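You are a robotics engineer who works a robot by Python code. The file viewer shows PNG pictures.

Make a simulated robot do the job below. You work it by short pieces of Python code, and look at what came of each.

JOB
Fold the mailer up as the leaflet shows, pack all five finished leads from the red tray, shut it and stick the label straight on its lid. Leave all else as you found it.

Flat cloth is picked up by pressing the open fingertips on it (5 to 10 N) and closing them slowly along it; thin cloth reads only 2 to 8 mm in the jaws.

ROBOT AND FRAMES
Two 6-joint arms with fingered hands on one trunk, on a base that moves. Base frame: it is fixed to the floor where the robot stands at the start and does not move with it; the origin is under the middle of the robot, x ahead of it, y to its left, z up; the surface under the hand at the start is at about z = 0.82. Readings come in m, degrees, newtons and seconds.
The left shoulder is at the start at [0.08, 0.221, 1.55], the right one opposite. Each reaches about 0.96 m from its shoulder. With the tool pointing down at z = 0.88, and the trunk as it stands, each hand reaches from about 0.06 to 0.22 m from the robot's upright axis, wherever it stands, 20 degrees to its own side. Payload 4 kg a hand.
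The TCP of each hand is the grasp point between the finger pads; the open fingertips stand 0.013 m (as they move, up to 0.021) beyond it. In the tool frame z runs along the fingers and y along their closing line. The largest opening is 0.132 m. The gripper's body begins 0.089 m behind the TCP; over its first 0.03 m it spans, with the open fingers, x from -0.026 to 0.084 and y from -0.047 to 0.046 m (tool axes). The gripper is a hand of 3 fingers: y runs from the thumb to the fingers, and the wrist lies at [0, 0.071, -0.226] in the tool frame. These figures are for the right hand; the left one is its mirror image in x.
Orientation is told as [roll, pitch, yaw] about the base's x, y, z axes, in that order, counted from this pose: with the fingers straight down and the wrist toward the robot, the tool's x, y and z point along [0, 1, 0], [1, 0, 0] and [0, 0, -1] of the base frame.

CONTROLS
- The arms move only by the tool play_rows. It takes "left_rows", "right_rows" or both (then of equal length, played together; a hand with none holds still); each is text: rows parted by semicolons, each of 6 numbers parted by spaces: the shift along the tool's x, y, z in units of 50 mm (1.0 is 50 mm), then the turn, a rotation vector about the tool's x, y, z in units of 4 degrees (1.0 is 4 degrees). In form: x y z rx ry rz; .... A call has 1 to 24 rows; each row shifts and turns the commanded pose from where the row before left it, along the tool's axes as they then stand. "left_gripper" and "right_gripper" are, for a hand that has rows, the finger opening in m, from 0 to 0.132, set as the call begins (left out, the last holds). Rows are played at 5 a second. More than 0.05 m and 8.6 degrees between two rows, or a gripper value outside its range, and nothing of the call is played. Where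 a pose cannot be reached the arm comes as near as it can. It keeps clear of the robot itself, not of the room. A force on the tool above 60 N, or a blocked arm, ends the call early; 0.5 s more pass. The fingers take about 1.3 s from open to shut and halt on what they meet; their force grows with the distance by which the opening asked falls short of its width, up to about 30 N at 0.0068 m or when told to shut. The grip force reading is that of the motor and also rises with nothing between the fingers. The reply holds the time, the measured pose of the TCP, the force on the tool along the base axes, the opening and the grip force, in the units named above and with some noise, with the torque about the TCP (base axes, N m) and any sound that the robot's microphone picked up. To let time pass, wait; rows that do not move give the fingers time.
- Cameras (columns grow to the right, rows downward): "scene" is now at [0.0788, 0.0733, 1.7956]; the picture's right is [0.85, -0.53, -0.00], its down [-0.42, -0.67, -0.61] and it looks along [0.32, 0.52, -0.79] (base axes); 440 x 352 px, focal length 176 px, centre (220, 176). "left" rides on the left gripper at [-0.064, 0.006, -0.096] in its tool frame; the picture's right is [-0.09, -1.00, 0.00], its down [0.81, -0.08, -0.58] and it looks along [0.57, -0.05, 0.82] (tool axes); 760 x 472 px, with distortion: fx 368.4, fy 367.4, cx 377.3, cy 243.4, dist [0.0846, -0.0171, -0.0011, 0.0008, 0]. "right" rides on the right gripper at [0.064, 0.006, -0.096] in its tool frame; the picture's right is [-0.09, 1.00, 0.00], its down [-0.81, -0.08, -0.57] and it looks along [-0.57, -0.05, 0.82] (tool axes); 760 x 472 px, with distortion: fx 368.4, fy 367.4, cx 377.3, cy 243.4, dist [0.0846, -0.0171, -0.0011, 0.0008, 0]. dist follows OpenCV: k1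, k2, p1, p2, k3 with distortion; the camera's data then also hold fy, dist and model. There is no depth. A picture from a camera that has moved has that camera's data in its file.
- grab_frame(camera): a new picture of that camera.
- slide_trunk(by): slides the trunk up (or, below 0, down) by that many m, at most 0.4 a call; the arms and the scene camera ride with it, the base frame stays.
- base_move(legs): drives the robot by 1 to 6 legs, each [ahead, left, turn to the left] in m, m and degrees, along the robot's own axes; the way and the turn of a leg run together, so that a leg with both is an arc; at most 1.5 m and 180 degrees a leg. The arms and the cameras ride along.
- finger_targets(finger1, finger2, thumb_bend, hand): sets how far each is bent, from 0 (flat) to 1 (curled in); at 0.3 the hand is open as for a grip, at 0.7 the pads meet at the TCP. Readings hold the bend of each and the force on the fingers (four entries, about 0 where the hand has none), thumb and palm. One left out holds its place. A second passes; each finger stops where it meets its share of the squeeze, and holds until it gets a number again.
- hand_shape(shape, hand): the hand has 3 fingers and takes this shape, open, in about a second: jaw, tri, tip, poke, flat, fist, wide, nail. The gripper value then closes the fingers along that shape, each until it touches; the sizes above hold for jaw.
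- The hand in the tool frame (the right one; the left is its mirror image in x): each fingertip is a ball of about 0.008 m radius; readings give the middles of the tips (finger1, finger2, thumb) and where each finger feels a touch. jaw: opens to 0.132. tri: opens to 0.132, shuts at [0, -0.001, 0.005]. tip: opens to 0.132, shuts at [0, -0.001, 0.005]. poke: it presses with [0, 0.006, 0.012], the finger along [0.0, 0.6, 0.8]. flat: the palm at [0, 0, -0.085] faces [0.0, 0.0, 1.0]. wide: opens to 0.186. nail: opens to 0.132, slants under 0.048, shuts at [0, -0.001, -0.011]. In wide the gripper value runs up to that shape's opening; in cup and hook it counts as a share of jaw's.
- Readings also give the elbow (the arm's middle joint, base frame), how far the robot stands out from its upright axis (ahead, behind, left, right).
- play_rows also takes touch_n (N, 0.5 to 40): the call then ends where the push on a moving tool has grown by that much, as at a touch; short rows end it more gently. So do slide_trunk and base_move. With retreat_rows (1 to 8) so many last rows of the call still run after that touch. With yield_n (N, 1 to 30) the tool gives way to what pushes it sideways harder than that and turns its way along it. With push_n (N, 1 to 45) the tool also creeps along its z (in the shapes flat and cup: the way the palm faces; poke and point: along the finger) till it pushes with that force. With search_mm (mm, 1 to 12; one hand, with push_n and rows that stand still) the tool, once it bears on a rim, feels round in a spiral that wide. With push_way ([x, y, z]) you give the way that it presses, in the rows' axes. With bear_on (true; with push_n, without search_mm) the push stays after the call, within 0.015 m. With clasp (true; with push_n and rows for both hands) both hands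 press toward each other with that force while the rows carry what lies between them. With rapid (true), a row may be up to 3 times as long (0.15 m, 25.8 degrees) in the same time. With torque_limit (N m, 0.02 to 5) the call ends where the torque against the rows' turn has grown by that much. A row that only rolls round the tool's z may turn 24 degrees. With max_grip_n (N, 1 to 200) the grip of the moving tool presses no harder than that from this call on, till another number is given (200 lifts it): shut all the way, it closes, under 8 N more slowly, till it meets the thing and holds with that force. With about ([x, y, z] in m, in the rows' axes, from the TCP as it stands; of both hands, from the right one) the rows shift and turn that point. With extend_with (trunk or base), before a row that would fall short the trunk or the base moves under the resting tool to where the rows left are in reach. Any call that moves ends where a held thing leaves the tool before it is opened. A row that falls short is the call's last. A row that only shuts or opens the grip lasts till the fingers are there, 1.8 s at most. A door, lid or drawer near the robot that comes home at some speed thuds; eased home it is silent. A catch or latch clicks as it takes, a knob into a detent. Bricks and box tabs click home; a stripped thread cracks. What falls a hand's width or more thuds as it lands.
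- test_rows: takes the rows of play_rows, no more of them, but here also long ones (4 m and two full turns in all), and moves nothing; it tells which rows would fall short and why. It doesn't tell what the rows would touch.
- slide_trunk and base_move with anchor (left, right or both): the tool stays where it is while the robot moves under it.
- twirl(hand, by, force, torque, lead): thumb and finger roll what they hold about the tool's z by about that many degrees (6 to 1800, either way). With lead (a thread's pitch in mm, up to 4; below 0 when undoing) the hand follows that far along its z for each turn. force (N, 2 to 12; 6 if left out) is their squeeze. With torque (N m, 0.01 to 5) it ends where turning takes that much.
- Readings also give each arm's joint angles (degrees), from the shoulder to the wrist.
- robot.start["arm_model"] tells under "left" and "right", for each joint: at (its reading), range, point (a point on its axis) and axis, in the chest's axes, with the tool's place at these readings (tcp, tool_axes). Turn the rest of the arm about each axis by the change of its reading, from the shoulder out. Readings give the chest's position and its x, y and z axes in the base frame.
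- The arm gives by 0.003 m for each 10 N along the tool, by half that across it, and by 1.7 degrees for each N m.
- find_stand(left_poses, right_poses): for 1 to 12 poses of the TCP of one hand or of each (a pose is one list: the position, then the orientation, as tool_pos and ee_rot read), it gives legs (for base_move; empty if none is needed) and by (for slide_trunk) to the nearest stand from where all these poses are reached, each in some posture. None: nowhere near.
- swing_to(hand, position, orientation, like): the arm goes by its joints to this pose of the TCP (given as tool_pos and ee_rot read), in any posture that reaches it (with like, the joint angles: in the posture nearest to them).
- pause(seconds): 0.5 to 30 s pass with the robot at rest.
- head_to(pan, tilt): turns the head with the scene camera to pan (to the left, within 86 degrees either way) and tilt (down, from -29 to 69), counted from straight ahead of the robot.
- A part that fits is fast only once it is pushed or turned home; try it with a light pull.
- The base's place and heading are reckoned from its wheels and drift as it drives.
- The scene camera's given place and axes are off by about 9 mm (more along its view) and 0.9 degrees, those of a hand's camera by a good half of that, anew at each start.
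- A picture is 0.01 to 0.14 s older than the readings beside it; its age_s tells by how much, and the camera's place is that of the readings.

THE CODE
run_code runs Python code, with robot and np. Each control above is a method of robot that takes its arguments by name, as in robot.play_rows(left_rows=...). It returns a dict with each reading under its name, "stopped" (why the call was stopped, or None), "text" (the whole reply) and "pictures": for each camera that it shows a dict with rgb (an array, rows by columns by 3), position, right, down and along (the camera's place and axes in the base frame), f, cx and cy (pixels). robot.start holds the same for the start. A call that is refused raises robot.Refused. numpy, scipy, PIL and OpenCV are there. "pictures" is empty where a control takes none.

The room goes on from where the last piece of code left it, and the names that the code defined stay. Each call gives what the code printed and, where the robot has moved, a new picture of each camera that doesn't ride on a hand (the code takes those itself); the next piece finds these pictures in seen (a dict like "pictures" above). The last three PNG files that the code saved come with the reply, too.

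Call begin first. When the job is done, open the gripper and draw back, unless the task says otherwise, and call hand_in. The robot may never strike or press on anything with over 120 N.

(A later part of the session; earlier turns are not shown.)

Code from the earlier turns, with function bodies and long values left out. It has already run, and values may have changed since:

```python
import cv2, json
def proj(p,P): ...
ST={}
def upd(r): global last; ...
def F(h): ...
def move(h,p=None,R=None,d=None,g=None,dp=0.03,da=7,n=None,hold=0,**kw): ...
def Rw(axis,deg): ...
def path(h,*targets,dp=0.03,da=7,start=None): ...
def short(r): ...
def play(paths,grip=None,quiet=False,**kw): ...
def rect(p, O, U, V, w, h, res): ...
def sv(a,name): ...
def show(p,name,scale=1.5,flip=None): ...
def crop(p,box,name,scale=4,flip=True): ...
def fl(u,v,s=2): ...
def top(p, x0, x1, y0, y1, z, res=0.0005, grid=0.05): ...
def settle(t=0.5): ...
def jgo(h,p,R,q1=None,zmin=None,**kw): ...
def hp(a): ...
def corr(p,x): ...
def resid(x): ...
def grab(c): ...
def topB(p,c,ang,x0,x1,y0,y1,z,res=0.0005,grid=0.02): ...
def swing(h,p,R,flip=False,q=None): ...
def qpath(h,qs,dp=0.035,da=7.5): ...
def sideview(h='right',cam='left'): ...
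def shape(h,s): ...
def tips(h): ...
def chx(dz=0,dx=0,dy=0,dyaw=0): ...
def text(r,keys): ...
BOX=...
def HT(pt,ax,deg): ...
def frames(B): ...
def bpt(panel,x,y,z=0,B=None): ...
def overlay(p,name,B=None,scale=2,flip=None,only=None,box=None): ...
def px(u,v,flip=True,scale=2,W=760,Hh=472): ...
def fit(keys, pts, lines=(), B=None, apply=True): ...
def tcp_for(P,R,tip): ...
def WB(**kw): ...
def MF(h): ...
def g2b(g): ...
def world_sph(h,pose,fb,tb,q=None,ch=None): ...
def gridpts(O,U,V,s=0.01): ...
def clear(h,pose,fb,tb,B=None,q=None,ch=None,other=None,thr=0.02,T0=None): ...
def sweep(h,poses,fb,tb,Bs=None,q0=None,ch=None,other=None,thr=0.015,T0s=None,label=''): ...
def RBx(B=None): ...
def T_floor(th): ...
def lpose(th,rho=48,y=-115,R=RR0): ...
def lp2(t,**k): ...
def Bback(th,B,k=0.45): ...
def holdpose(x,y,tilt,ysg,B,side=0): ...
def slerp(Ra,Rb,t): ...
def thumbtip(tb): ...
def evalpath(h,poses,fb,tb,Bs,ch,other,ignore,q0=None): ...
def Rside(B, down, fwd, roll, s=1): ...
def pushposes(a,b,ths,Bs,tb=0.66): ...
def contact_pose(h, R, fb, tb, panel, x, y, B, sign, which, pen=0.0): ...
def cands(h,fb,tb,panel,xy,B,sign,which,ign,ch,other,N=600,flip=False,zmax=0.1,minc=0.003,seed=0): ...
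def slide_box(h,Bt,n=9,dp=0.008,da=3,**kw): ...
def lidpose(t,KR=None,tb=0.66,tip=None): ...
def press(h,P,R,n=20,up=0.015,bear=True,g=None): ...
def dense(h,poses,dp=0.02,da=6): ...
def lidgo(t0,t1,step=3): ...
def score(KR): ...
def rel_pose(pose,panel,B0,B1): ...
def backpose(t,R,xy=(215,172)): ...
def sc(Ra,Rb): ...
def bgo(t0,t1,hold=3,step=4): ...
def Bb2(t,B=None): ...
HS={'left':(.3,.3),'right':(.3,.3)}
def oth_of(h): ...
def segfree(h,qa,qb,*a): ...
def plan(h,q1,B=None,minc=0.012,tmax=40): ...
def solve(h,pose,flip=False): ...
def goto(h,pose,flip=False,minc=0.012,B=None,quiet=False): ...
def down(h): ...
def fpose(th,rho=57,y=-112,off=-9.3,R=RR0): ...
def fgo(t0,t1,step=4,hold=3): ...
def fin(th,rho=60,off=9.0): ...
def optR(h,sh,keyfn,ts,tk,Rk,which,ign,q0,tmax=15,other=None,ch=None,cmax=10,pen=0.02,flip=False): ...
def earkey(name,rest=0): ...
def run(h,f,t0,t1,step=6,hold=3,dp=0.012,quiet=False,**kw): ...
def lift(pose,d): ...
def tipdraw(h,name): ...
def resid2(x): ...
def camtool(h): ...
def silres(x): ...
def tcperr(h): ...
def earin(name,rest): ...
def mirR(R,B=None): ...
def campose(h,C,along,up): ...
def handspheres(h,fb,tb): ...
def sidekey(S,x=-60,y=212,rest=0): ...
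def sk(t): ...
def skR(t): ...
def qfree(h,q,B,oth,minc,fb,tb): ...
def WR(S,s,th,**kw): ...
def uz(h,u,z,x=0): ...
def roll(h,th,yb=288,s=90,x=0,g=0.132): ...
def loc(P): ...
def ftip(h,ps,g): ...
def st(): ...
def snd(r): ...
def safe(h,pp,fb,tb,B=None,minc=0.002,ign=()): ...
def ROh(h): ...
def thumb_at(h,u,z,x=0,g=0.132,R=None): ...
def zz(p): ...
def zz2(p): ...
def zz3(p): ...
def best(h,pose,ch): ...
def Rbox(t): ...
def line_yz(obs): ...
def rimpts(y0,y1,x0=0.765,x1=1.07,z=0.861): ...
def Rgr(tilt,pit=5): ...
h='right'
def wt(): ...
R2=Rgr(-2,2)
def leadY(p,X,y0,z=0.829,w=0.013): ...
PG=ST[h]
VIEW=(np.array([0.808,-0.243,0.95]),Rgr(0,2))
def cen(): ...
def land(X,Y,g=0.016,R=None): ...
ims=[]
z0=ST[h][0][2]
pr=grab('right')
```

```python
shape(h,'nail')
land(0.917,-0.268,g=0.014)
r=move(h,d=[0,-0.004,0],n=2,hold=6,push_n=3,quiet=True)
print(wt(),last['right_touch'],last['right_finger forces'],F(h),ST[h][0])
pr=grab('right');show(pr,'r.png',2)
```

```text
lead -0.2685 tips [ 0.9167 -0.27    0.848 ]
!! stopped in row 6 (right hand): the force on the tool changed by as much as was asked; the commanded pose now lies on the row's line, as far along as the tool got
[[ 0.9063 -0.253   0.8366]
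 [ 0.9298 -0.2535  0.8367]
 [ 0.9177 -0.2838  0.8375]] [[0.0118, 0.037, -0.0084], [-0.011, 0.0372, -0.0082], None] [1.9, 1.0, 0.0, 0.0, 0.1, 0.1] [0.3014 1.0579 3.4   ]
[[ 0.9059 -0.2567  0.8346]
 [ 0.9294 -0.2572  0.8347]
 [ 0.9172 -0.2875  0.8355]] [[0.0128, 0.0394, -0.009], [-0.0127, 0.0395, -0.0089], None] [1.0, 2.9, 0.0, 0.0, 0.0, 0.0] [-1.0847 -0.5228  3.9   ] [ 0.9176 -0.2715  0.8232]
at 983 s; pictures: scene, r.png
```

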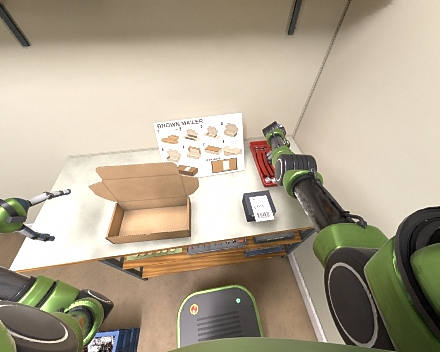

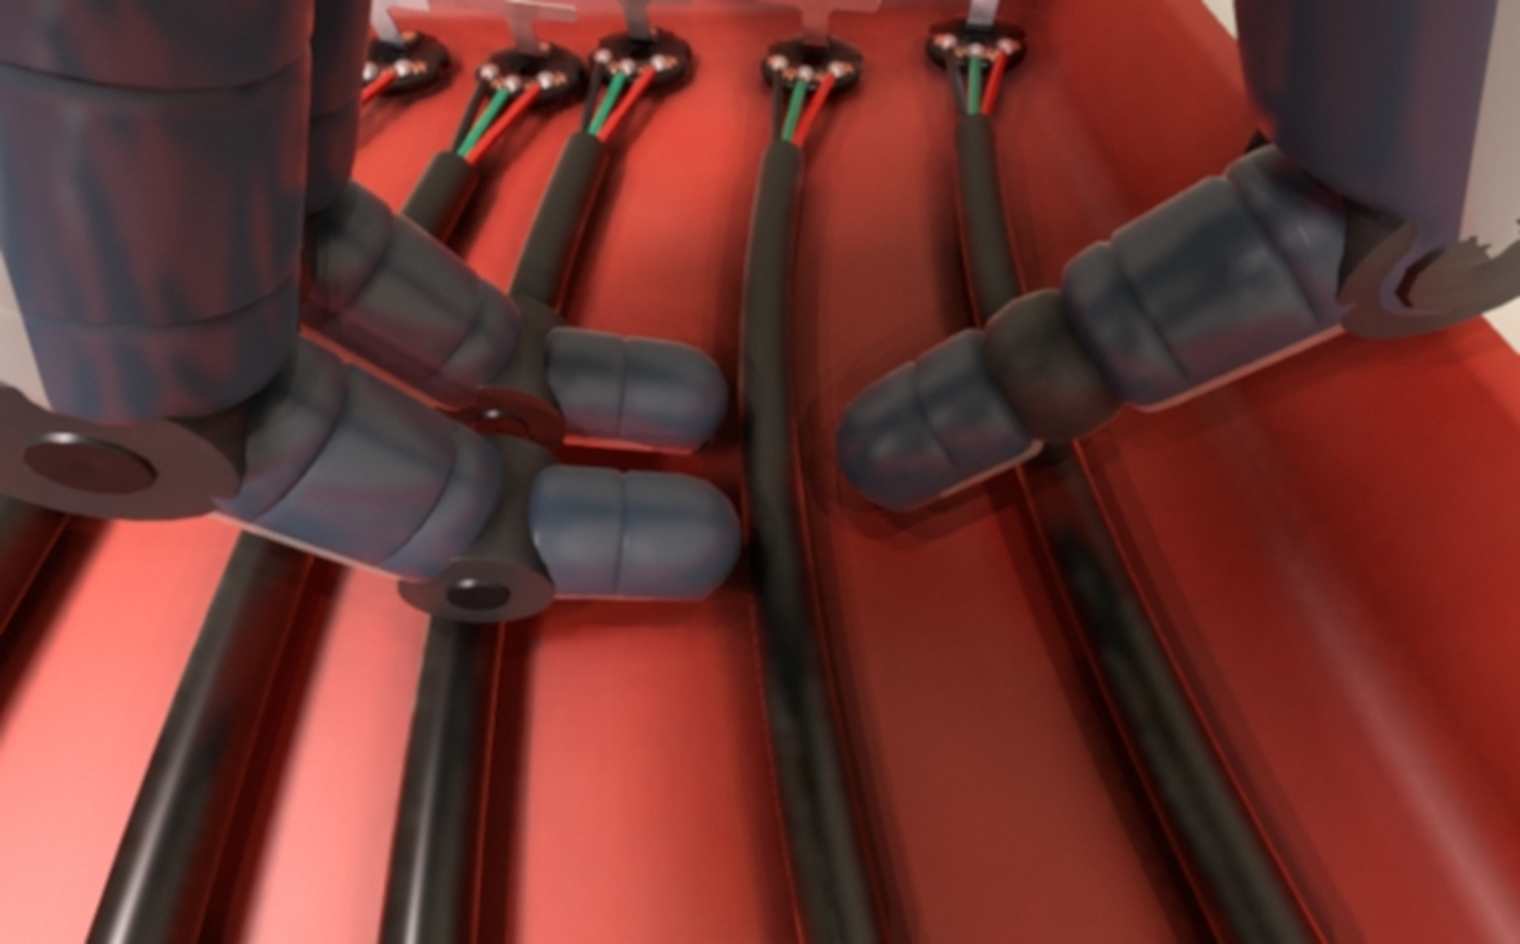

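```python
for i in range(2):
    r=move(h,d=[0,-0.0025,0],n=2,hold=5,push_n=3,quiet=True)
    print(wt(),last['right_touch'],last['right_finger forces'],F(h),ST[h][0])
    t=last['right_touch']
    if all(x is None or abs(x[1])<0.028 for x in t): break
pr=grab('right');show(pr,'r.png',2)
```

```text
[[ 0.9069 -0.259   0.8343]
 [ 0.9304 -0.2595  0.8344]
 [ 0.9183 -0.2898  0.8352]] [[0.0122, 0.0413, -0.0098], [-0.0123, 0.0405, -0.0104], [0.0039, -0.0139, -0.0023]] [0.5, 1.4, 0.1, 0.1, 1.3, 0.0] [ 0.3579 -0.9338  2.5   ] [ 0.9187 -0.2738  0.8229]
[[ 0.9064 -0.26    0.8324]
 [ 0.9296 -0.2614  0.8341]
 [ 0.9175 -0.2917  0.8351]] [None, None, [0.0033, -0.0141, -0.002]] [0.2, 0.0, 0.0, 0.0, 2.8, 0.1] [0.5765 0.5636 2.7   ] [ 0.9179 -0.2758  0.8227]
at 987 s; pictures: scene, r.png
```

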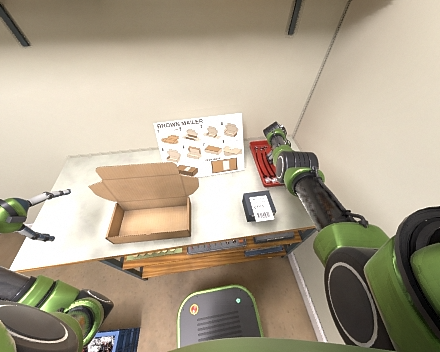

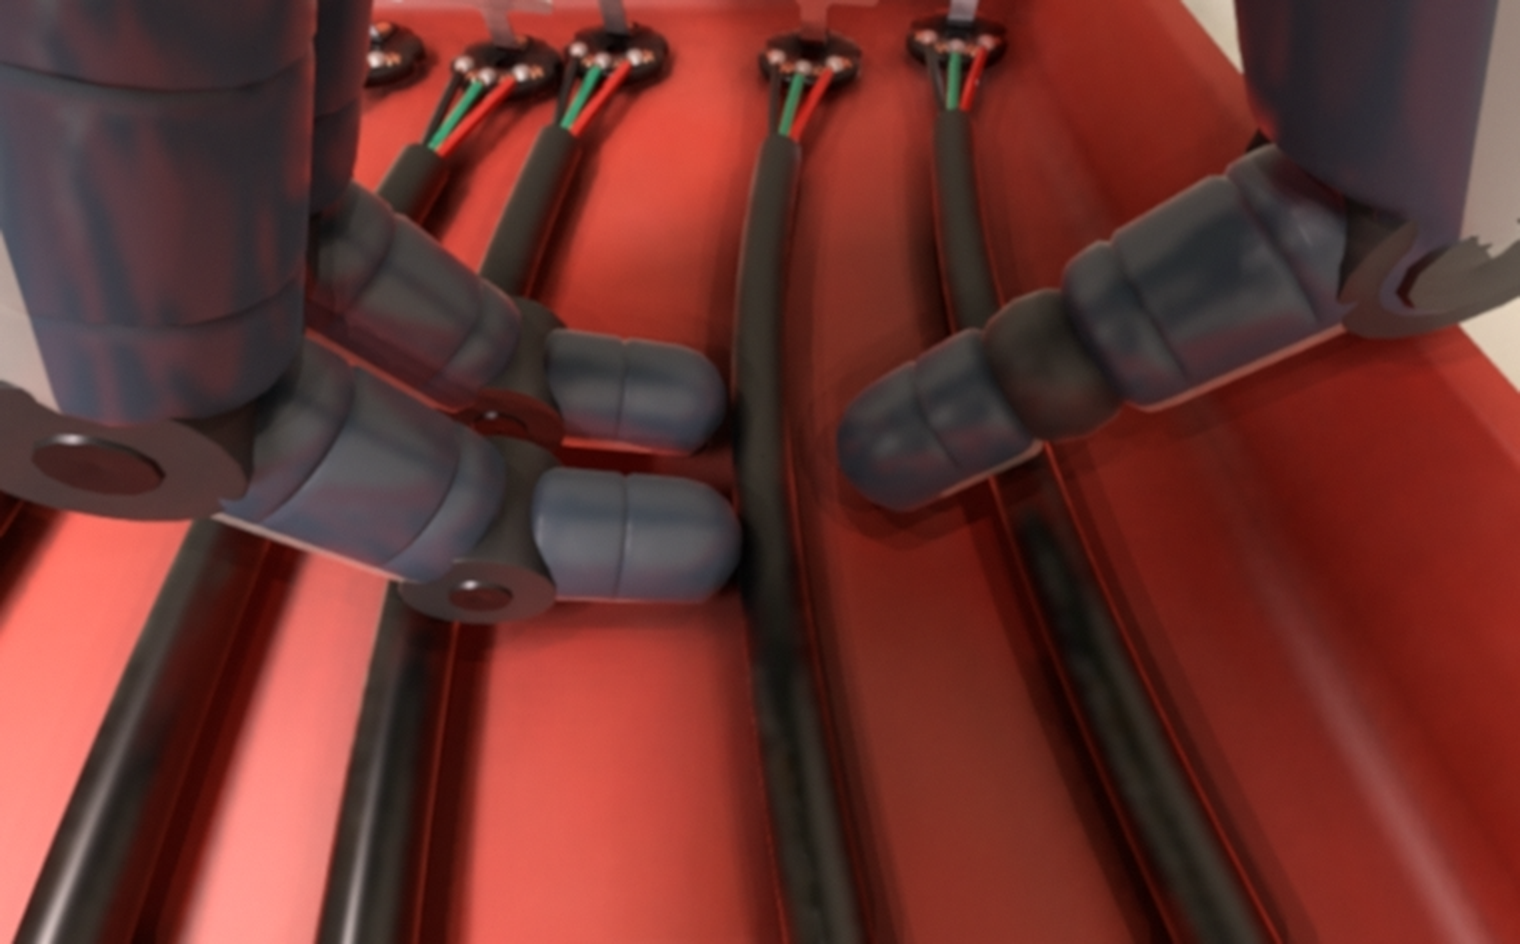

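```python
def shutlift():
    global PG
    r=move(h,g=0.0,hold=9,push_n=3,max_grip_n=5)
    print(wt(),last['right_touch'])
    PG=ST[h]
    r=move(h,d=[0,0,0.024],dp=0.008,hold=2);print(last['right_touch'])
shutlift()
pr=grab('right');show(pr,'r.png',2)
```

```text
right p [ 0.9179 -0.2759  0.8222] rpy [-0.4  0.4 90. ] F [-1.1 -0.5  4. ] gap 0.0037 gf 5.5 ff [2.6, 1.3, 0.1, 0.1, 5.5, 0.0] q [12.9, 60.7, 0.0, 14.7, -41.9, -70.6, -89.4]
[[ 0.9063 -0.2672  0.8328]
 [ 0.9293 -0.2666  0.8326]
 [ 0.9185 -0.2866  0.8358]] [[0.0103, 0.0037, -0.0082], [-0.0123, 0.0029, -0.0075], [0.0009, -0.0048, -0.0095]]
!! stopped in row 4 (right hand): the held thing left the tool; the commanded pose is now the measured one
right p [ 0.918  -0.2747  0.8393] rpy [-0.2  0.3 90. ] F [ 0.5 -0.5 -0.6] gap 0.0 gf 4.6 ff [0.0, 0.0, 0.0, 0.0, 0.0, 0.0] q [12.8, 55.4, 0.0, 28.7, -40.2, -77.2, -95.3]
STOPPED: stopped in row 4 (right hand): the held thing left the tool; the commanded pose is now the measured one
Traceback (most recent call last):
  File "code171", line 7, in <module>
    shutlift()
    ~~~~~~~~^^
  File "code171", line 6, in shutlift
    r=move(h,d=[0,0,0.024],dp=0.008,hold=2);print(last['right_touch'])
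                                                  ~~~~^^^^^^^^^^^^^^^
KeyError: 'right_touch'
at 991 s; pictures: scene
```

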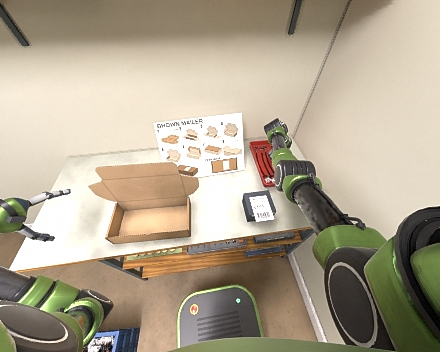

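```python
print(last['text'][:300])
pr=grab('right');show(pr,'r.png',2);print(wt(),last['right_bend'])
```

```text
t: 991.0
left_tool_pos: [0.4194, 0.772, 1.0496]
left_ee_rot: [1.8, 28.3, 169.4]
left_ft_force: [0.1, -0.3, -0.9]
left_moment: [-0.01, 0.0, 0.02]
left_finger_gap: 0.1316
left_gripper_force: 0.1
left_shape: jaw
left_bend: [0.3, 0.3, 0.3]
left_finger forces: [0.0, 0.1, 0.0, 0.1, 0.0, 0.1]
left_fingerti
[[ 0.9058 -0.2692  0.8509]
 [ 0.9305 -0.2693  0.8512]
 [ 0.9187 -0.2821  0.853 ]] [0.76, 0.75, 0.59]
at 991 s; pictures: r.png
```

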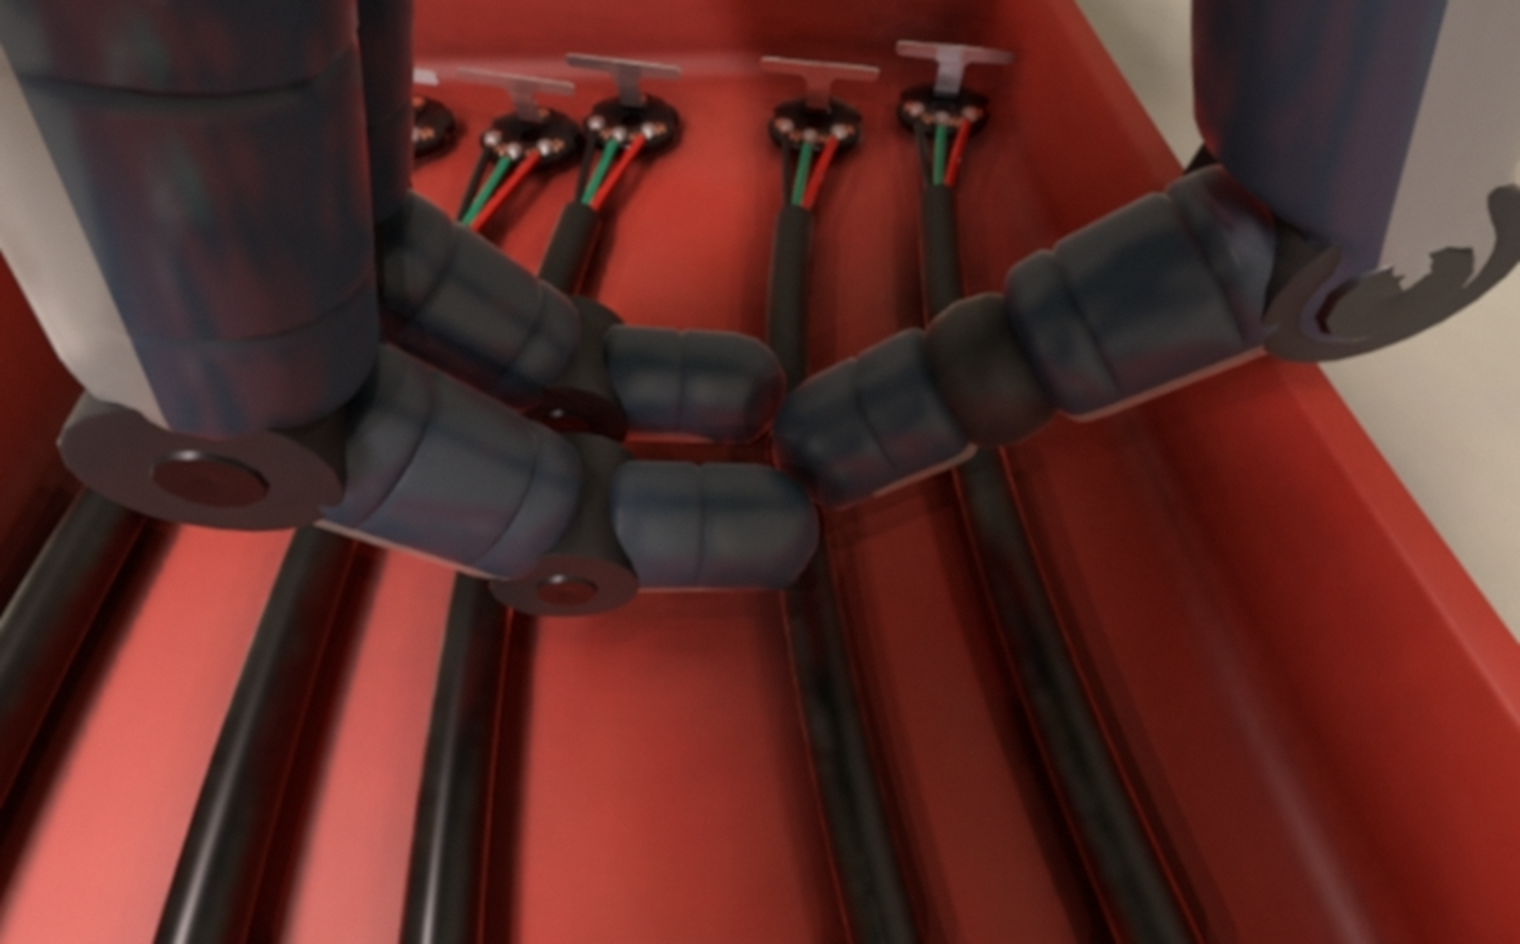

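```python
def rd(tag=''):
    T=tips(h);tc=last.get(h+'_touch')
    print(tag,'z %.4f'%ST[h][0][2],'tips',(T[:,1:]*1000).round(1).tolist(),'touch',tc and [None if x is None else [round(x[1]*1000,1),round(x[2]*1000,1)] for x in tc],'ff',last[h+'_finger forces'],'gf',last[h+'_gripper_force'],'Fz %.1f'%F(h)[2])
r=move(h,[0.917,-0.276,0.836],Rgr(0,0.5),g=0.016,hold=3,quiet=True)
r=move(h,d=[0,0,-0.02],dp=0.003,touch_n=1.5,quiet=True)
r=move(h,hold=6,push_n=3,quiet=True);rd('landed')
r=move(h,g=0.0,hold=9,push_n=3,max_grip_n=3,quiet=True);rd('shut')
pr=grab('right');show(pr,'r.png',2)
for i in range(7):
    r=move(h,d=[0,0,0.0012],n=1,hold=1,quiet=True);rd(i)
    if r['stopped']: break
pr=grab('right');show(pr,'r2.png',2)
```

```text
!! stopped in row 7 (right hand): the force on the tool changed by as much as was asked; the commanded pose now lies on the row's line, as far along as the tool got
landed z 0.8224 tips [[16.3, -11.4], [16.4, -10.9], [-16.5, -11.5]] touch [None, None, [-14.8, -1.9]] ff [0.1, 0.0, 0.0, 0.0, 3.0, 0.0] gf 0.1 Fz 3.6
shut z 0.8220 tips [[9.4, -11.5], [10.1, -11.9], [-10.1, -12.3]] touch [[2.5, -8.2], [3.2, -8.2], [-5.2, -6.5]] ff [1.6, 1.7, 0.0, 0.0, 4.9, 0.1] gf 3.1 Fz 3.3
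0 z 0.8222 tips [[9.8, -10.1], [10.1, -11.9], [-10.1, -12.3]] touch [[4.3, -8.1], [3.5, -8.5], [-4.1, -6.7]] ff [1.7, 1.7, 0.0, 0.1, 3.6, 0.0] gf 3.2 Fz 1.4
1 z 0.8240 tips [[9.8, -10.1], [10.3, -9.8], [-11.6, -12.2]] touch [[2.3, -7.7], [3.3, -7.0], [-3.5, -7.8]] ff [1.3, 1.1, 0.0, 0.0, 2.4, 0.0] gf 3.2 Fz 0.2
2 z 0.8251 tips [[9.8, -10.1], [10.3, -9.8], [-10.7, -12.2]] touch [[2.6, -7.1], [2.7, -7.3], [-3.6, -7.4]] ff [1.2, 1.2, 0.0, 0.0, 2.4, 0.0] gf 3.0 Fz -0.6
3 z 0.8266 tips [[9.8, -10.1], [10.3, -9.8], [-10.7, -12.2]] touch [[3.9, -7.3], [3.0, -7.1], [-4.4, -8.2]] ff [1.1, 1.2, 0.0, 0.0, 2.2, 0.1] gf 3.2 Fz 0.7
4 z 0.8268 tips [[8.4, -10.6], [8.0, -11.1], [-8.7, -13.0]] touch None ff [0.3, 0.1, 0.0, 0.0, 0.1, 0.0] gf 3.1 Fz 0.8
!! stopped in row 2 (right hand): the held thing left the tool; the commanded pose is now the measured one
5 z 0.8286 tips [[6.1, -11.1], [6.1, -10.7], [-8.9, -13.1]] touch [[1.4, -3.9], None, [-4.8, -1.9]] ff [0.7, 0.2, 0.1, 0.0, 1.4, 0.0] gf 3.2 Fz 0.9
at 1003 s; pictures: scene, r.png, r2.png
```

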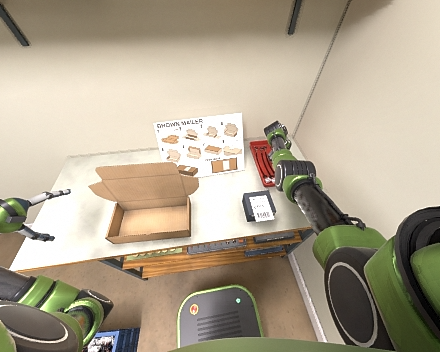

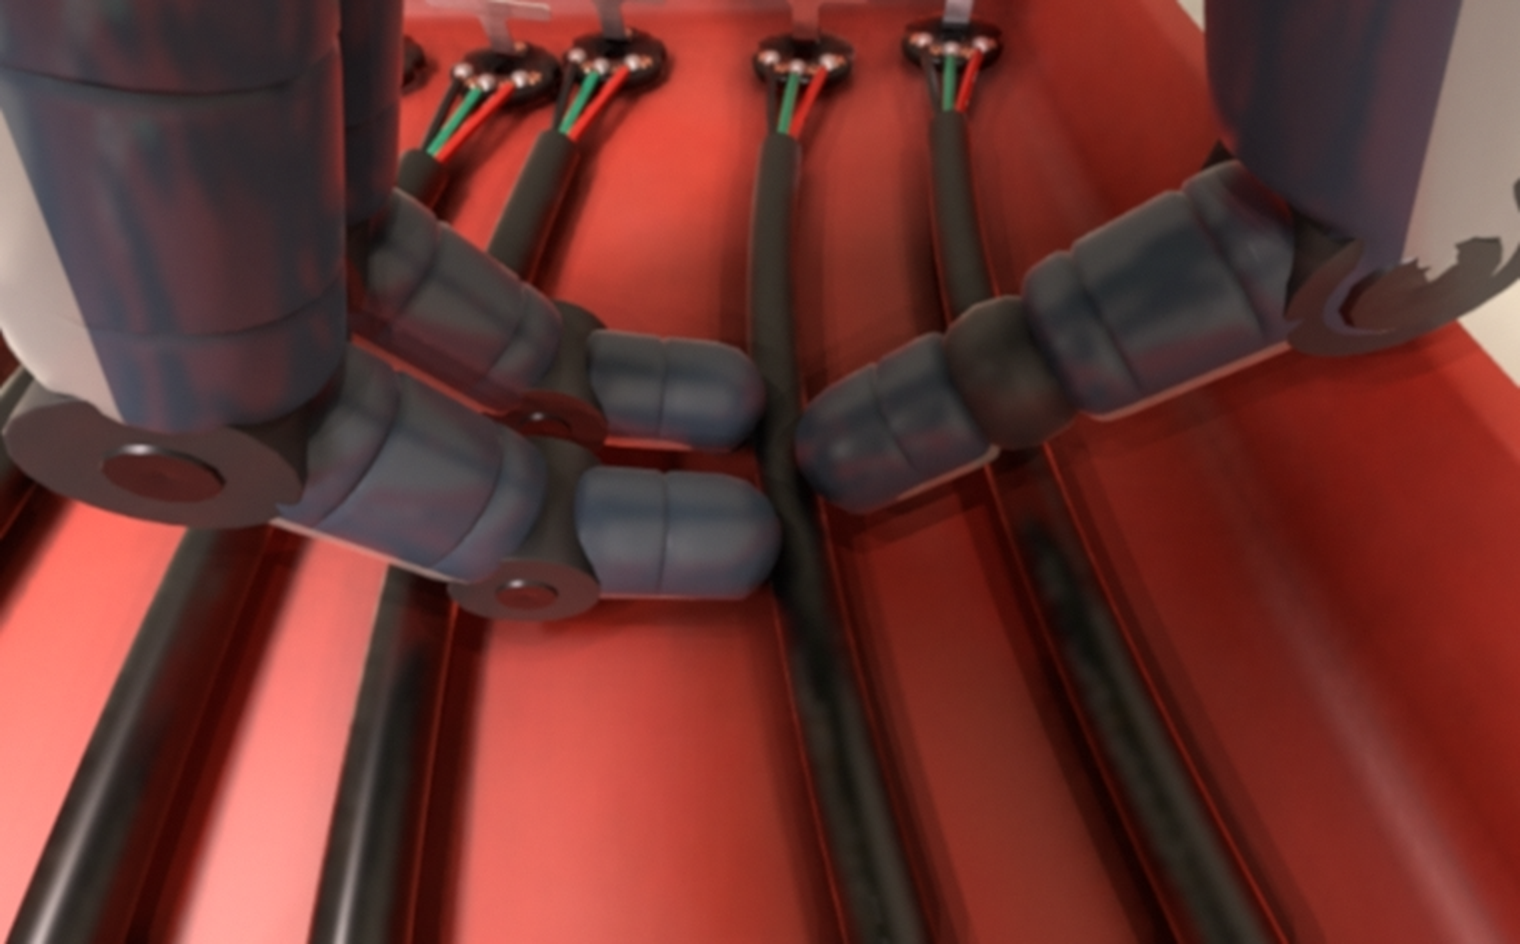

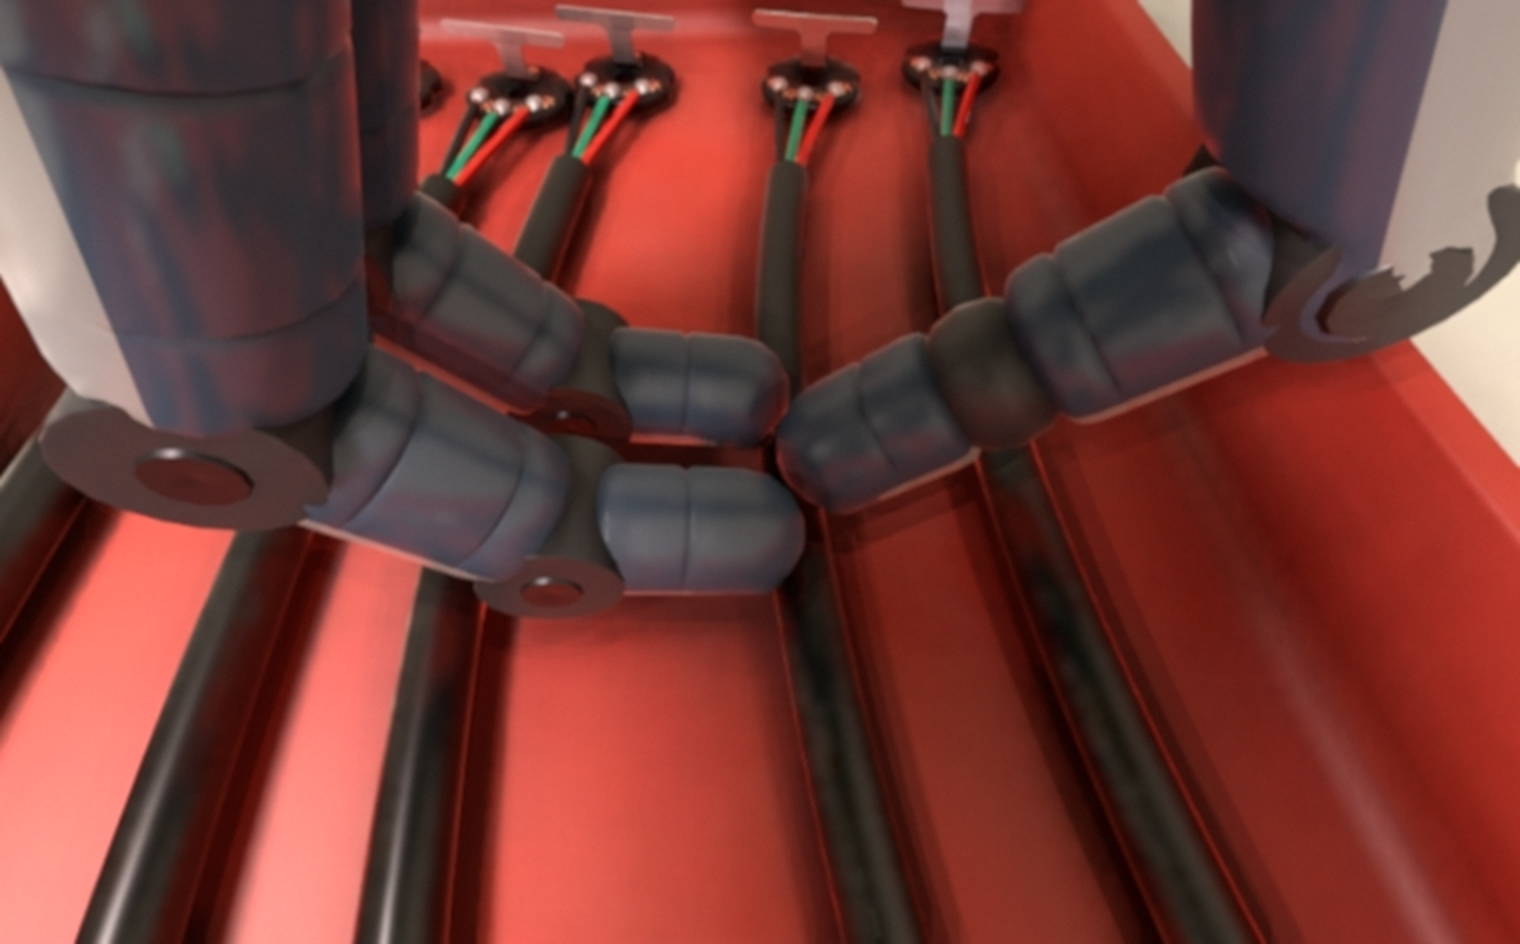

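```python
def trial(Y,gn,push=3,X=0.917,R=None,g=0.016,n=7,step=0.002):
    R=Rgr(0,0.5) if R is None else R
    r=move(h,[X,Y,0.836],R,g=g,hold=3,quiet=True)
    r=move(h,d=[0,0,-0.02],dp=0.003,touch_n=1.5,quiet=True)
    r=move(h,hold=5,push_n=push,quiet=True);rd('landed')
    r=move(h,g=0.0,hold=8,push_n=push,max_grip_n=gn,quiet=True);rd('shut')
    for i in range(n):
        r=move(h,d=[0,0,step],n=1,hold=0,quiet=True);rd(i)
        if r['stopped'] or 'right_touch' not in last: break
trial(-0.276,12)
pr=grab('right');show(pr,'r2.png',2)
```

```text
!! stopped in row 7 (right hand): the force on the tool changed by as much as was asked; the commanded pose now lies on the row's line, as far along as the tool got
landed z 0.8218 tips [[15.5, -11.0], [15.7, -10.9], [-17.7, -12.2]] touch [None, None, [-14.9, -2.1]] ff [0.0, 0.0, 0.1, 0.1, 3.1, 0.0] gf 0.1 Fz 3.6
shut z 0.8214 tips [[8.7, -10.3], [8.8, -11.3], [-10.2, -13.7]] touch [[2.6, -7.9], [2.7, -7.8], [-4.8, -7.4]] ff [2.8, 1.8, 0.1, 0.0, 5.9, 0.0] gf 4.8 Fz 2.6
0 z 0.8228 tips [[8.7, -10.3], [8.8, -11.3], [-10.1, -12.0]] touch [[2.8, -8.4], [3.0, -8.5], [-4.1, -8.6]] ff [1.8, 1.6, 0.0, 0.0, 3.2, 0.0] gf 5.0 Fz -0.1
1 z 0.8254 tips [[8.7, -10.3], [8.8, -11.3], [-8.4, -13.0]] touch [[2.9, -4.4], [3.2, -4.3], [-4.6, -6.9]] ff [1.3, 1.2, 0.0, 0.1, 2.2, 0.0] gf 5.0 Fz 1.0
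2 z 0.8278 tips [[7.5, -11.1], [6.5, -12.2], [-7.8, -12.5]] touch [[1.9, -4.4], [0.5, -5.1], [-5.6, -3.4]] ff [0.8, 0.3, 0.0, 0.0, 1.4, 0.1] gf 4.6 Fz -0.4
3 z 0.8281 tips [[4.5, -12.3], [6.0, -11.5], [-7.1, -14.7]] touch [None, None, [-2.2, -6.6]] ff [0.0, 0.0, 0.0, 0.0, 0.8, 0.0] gf 5.2 Fz 0.2
!! stopped in row 1 (right hand): the held thing left the tool; the commanded pose is now the measured one
4 z 0.8284 tips [[3.6, -12.5], [5.2, -11.9], [-5.1, -14.1]] touch None ff [0.0, 0.0, 0.0, 0.1, 0.1, 0.0] gf 9.5 Fz 0.5
at 1013 s; pictures: scene, r2.png
```

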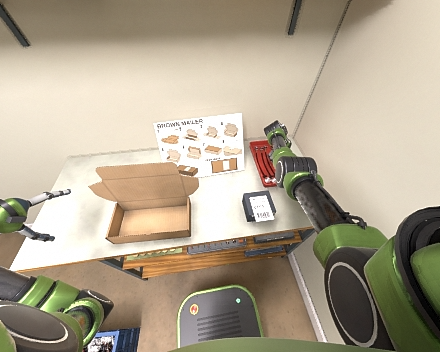

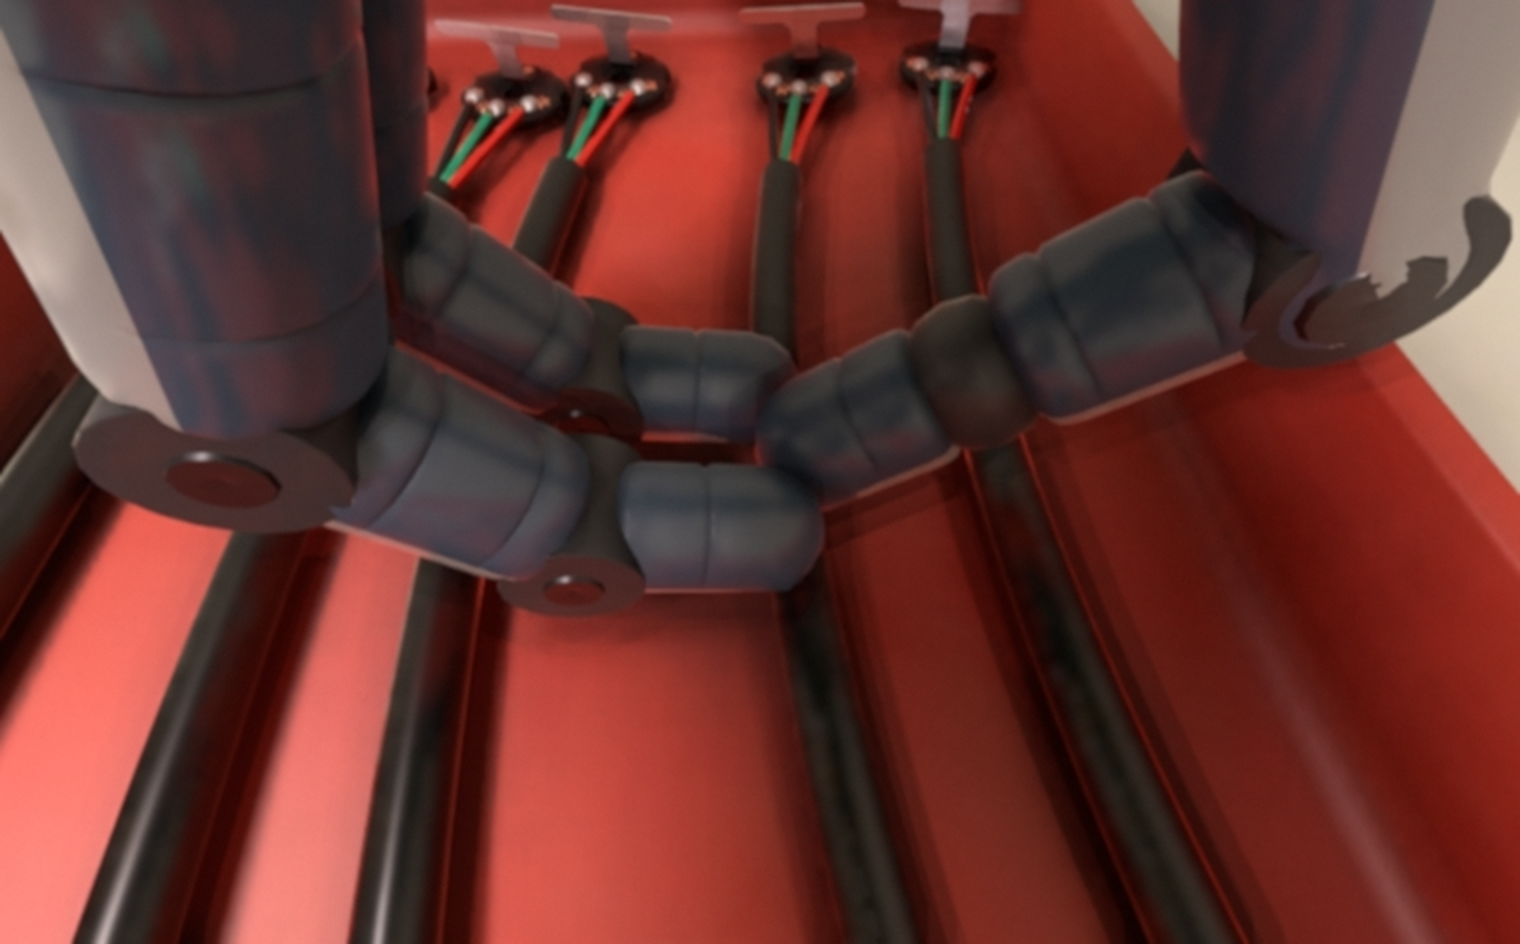

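```python
r=move(h,[0.90,-0.26,0.93],Rgr(0,3),g=0.01,dp=0.02,quiet=True)
HS['right']=(0.5,0.5)
pl=grab('left');C=pl['position'];P=np.array([0.60,0.555,0.995]);v=(P-C)/np.linalg.norm(P-C)
yv=np.array([-1.,0,0]);yv-=v*(yv@v);yv/=np.linalg.norm(yv)
RS=np.stack([v,yv,np.cross(v,yv)],1);print(RS[:,2],np.linalg.det(RS),best(h,(P,RS),None),proj(pl,P))
print({k:round(x*1000) for k,x in clear(h,(P,RS),0.3,0.3,BOX,best(h,(P,RS),None)[0],None,oth_of(h),0.04).items()})
MID=(np.array([0.68,-0.05,0.98]),Rw([0,0,1],55)@Rgr(0,5))
pp=path(h,([0.80,-0.2,0.97],Rgr(0,5)),MID,([0.62,0.2,0.98],Rbox(0)),([0.60,0.40,0.99],RS),(P,RS))
sweep(h,pp,0.5,0.5,BOX,other=oth_of(h),thr=0.03)
```

```text
[-0.      0.686  -0.7276] 1.0000000000000002 (array([ -59.3366,   30.149 ,   90.5154,  -18.4112,  -67.3112, -105.4089]), 47.663362787556196) [[344.7065 264.7445]]
{}
 right q [11, 43, 69, -39, -97, -110] -> [-59, 30, 91, -18, -67, -105] margin 5 minq2 10 bad [] |
at 1015 s; pictures: scene
```

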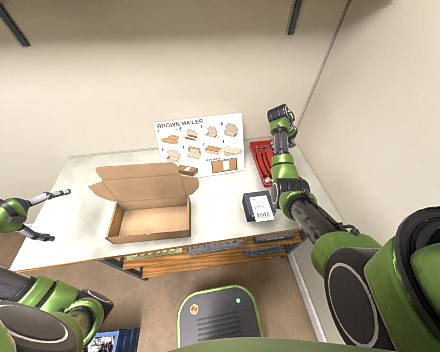

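```python
play({h:pp+[pp[-1]]*2},quiet=True)
def side(tag):
    p=grab('left');Pp,R=ST['right']
    a=np.ascontiguousarray(rect(p,Pp+R@np.array([0,-0.06,-0.05]),R[:,1],R[:,2],0.12,0.075,0.0002)).astype(np.float32)
    a=np.clip(a*1.4,0,255).astype(np.uint8)
    for t in tips('right'):
        q=Pp+R@t;o=p['position'];d=q-o;s=((Pp-o)@R[:,0])/(d@R[:,0]);l=R.T@(o+s*d-Pp)
        cv2.circle(a,(int((l[1]+0.06)/0.0002),int((l[2]+0.05)/0.0002)),3,(255,0,0),-1)
    cv2.putText(a,tag,(5,20),0,0.6,(255,0,0),2);print(tag,(tips('right')*1000).round(1).tolist(),last['right_bend']);return a
ims=[]
r=move(h,g=0.006,hold=3,quiet=True,max_grip_n=200);ims.append(side('nail .006'))
r=upd(robot.finger_targets(hand=h,finger1=0.55,finger2=0.55));ims.append(side('nail thumb, f .55'))
r=upd(robot.finger_targets(hand=h,thumb_bend=0.8));ims.append(side('t .8 f .55'))
r=upd(robot.finger_targets(hand=h,finger1=0.45,finger2=0.45));r=upd(robot.finger_targets(hand=h,thumb_bend=0.92));ims.append(side('t .92 f .45'))
r=upd(robot.finger_targets(hand=h,thumb_bend=0.5));r=upd(robot.finger_targets(hand=h,finger1=0.85,finger2=0.85));ims.append(side('t .5 f .85'))
r=move(h,g=0.132,hold=1,quiet=True);shape(h,'jaw');r=move(h,g=0.006,hold=6,quiet=True);ims.append(side('jaw .006'))
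sv(np.vstack([np.hstack(ims[:3]),np.hstack(ims[3:])]),'z.png')
```

```text
nail .006 [[12.1, 11.2, -11.0], [-11.4, 9.9, -11.2], [0.0, -12.4, -12.0]] [0.73, 0.73, 0.56]
nail thumb, f .55 [[12.4, 31.7, 5.0], [-12.3, 30.6, 5.4], [0.0, -12.4, -12.0]] [0.56, 0.56, 0.55]
t .8 f .55 [[12.1, 33.4, 5.0], [-11.8, 32.6, 5.2], [-0.3, 3.9, -4.4]] [0.55, 0.55, 0.82]
t .92 f .45 [[12.0, 49.3, 5.0], [-11.8, 48.7, 4.7], [0.2, 20.0, -15.5]] [0.45, 0.45, 0.92]
t .5 f .85 [[12.5, -8.7, -12.1], [-12.4, -8.7, -12.3], [-0.3, -41.7, 4.1]] [0.81, 0.81, 0.5]
jaw .006 [[12.2, 11.7, 4.1], [-11.9, 10.7, 5.5], [-0.5, -12.5, 3.9]] [0.68, 0.68, 0.68]
at 1038 s; pictures: scene, z.png
```

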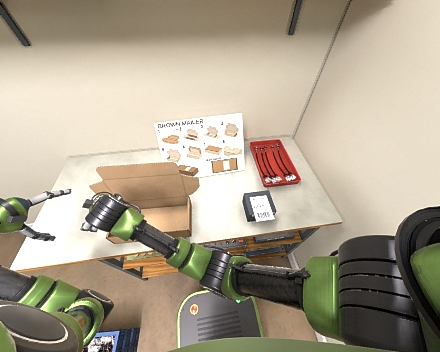

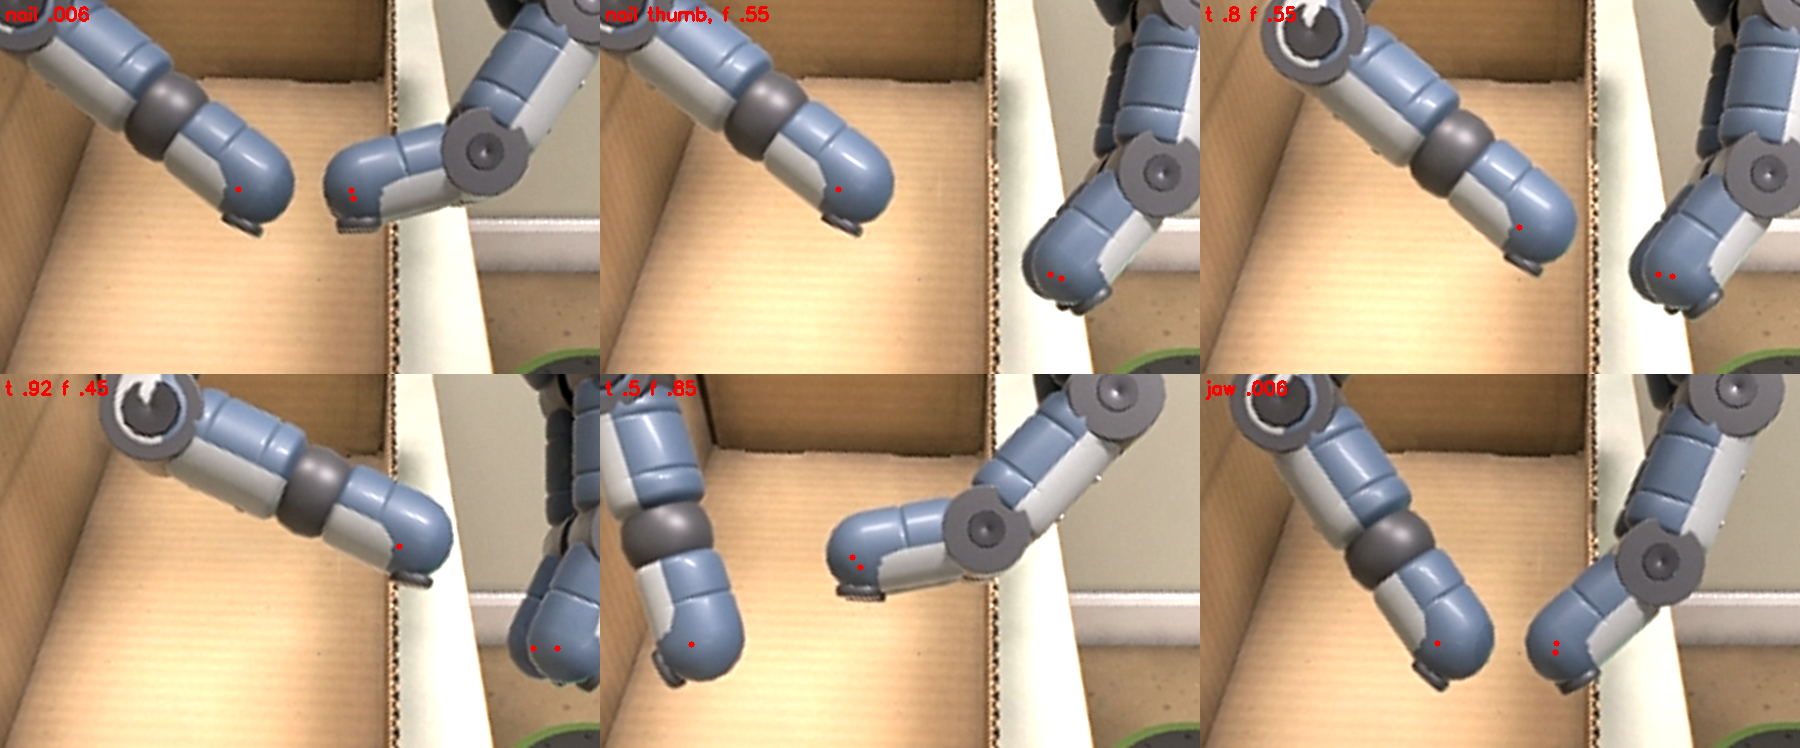

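```python
HS['right']=(g2b(0.006),)*2;b=g2b(0.006)
LOW=(np.array([0.835,-0.25,0.885]),Rgr(0,36))
pp=path(h,([0.60,0.40,0.99],RS),([0.62,0.2,0.98],Rbox(0)),MID,([0.80,-0.23,0.96],Rgr(0,20)),LOW)
sweep(h,pp,b,b,BOX,other=oth_of(h),thr=0.03)
play({h:safe(h,pp,b,b,minc=0.008)+[pp[-1]]*2},quiet=True)
r=move(h,g=0.07,hold=4)
pr=grab('right');show(pr,'r.png',2)
```

```text
right q [-58, 27, 96, -17, -69, -107] -> [16, 14, 99, -32, -72, -93] margin 8 minq2 10 bad [] | 
right p [ 0.8346 -0.2516  0.8907] rpy [-36.1   0.2  90. ] F [-0.5  0.1  0.1] gap 0.0693 gf 0.0 ff [0.1, 0.0, 0.0, 0.0, 0.0, 0.0] q [15.8, 13.8, 0.0, 100.6, -31.7, -72.7, -93.8]
at 1048 s; pictures: scene, r.png
```

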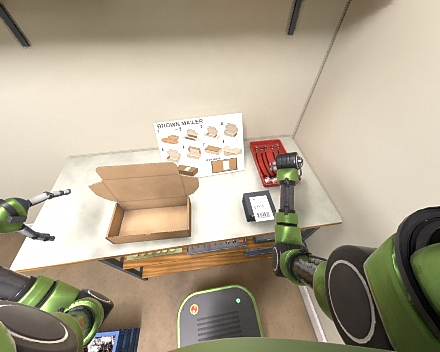

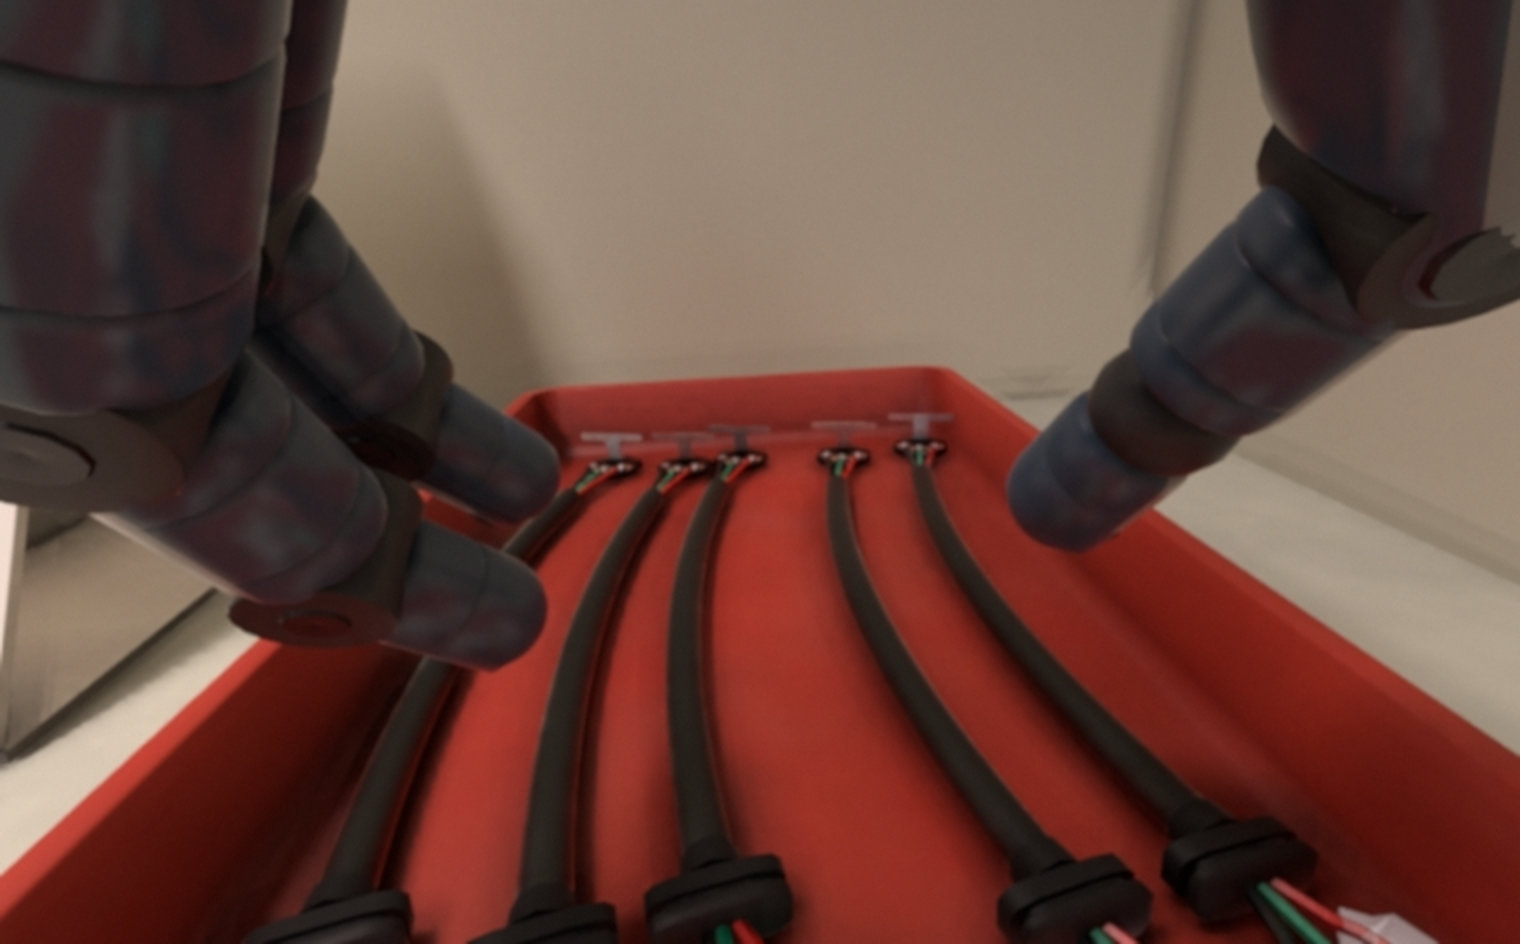

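```python
r=move(h,*VIEW,g=0.132,hold=2,quiet=True)
def tv(name='t.png',z=0.830):
    global pr
    pr=grab('right');sv(top(pr,0.755,1.08,-0.36,-0.13,z,res=0.00033),name)
tv()
```

```text
at 1050 s; pictures: scene, t.png
```

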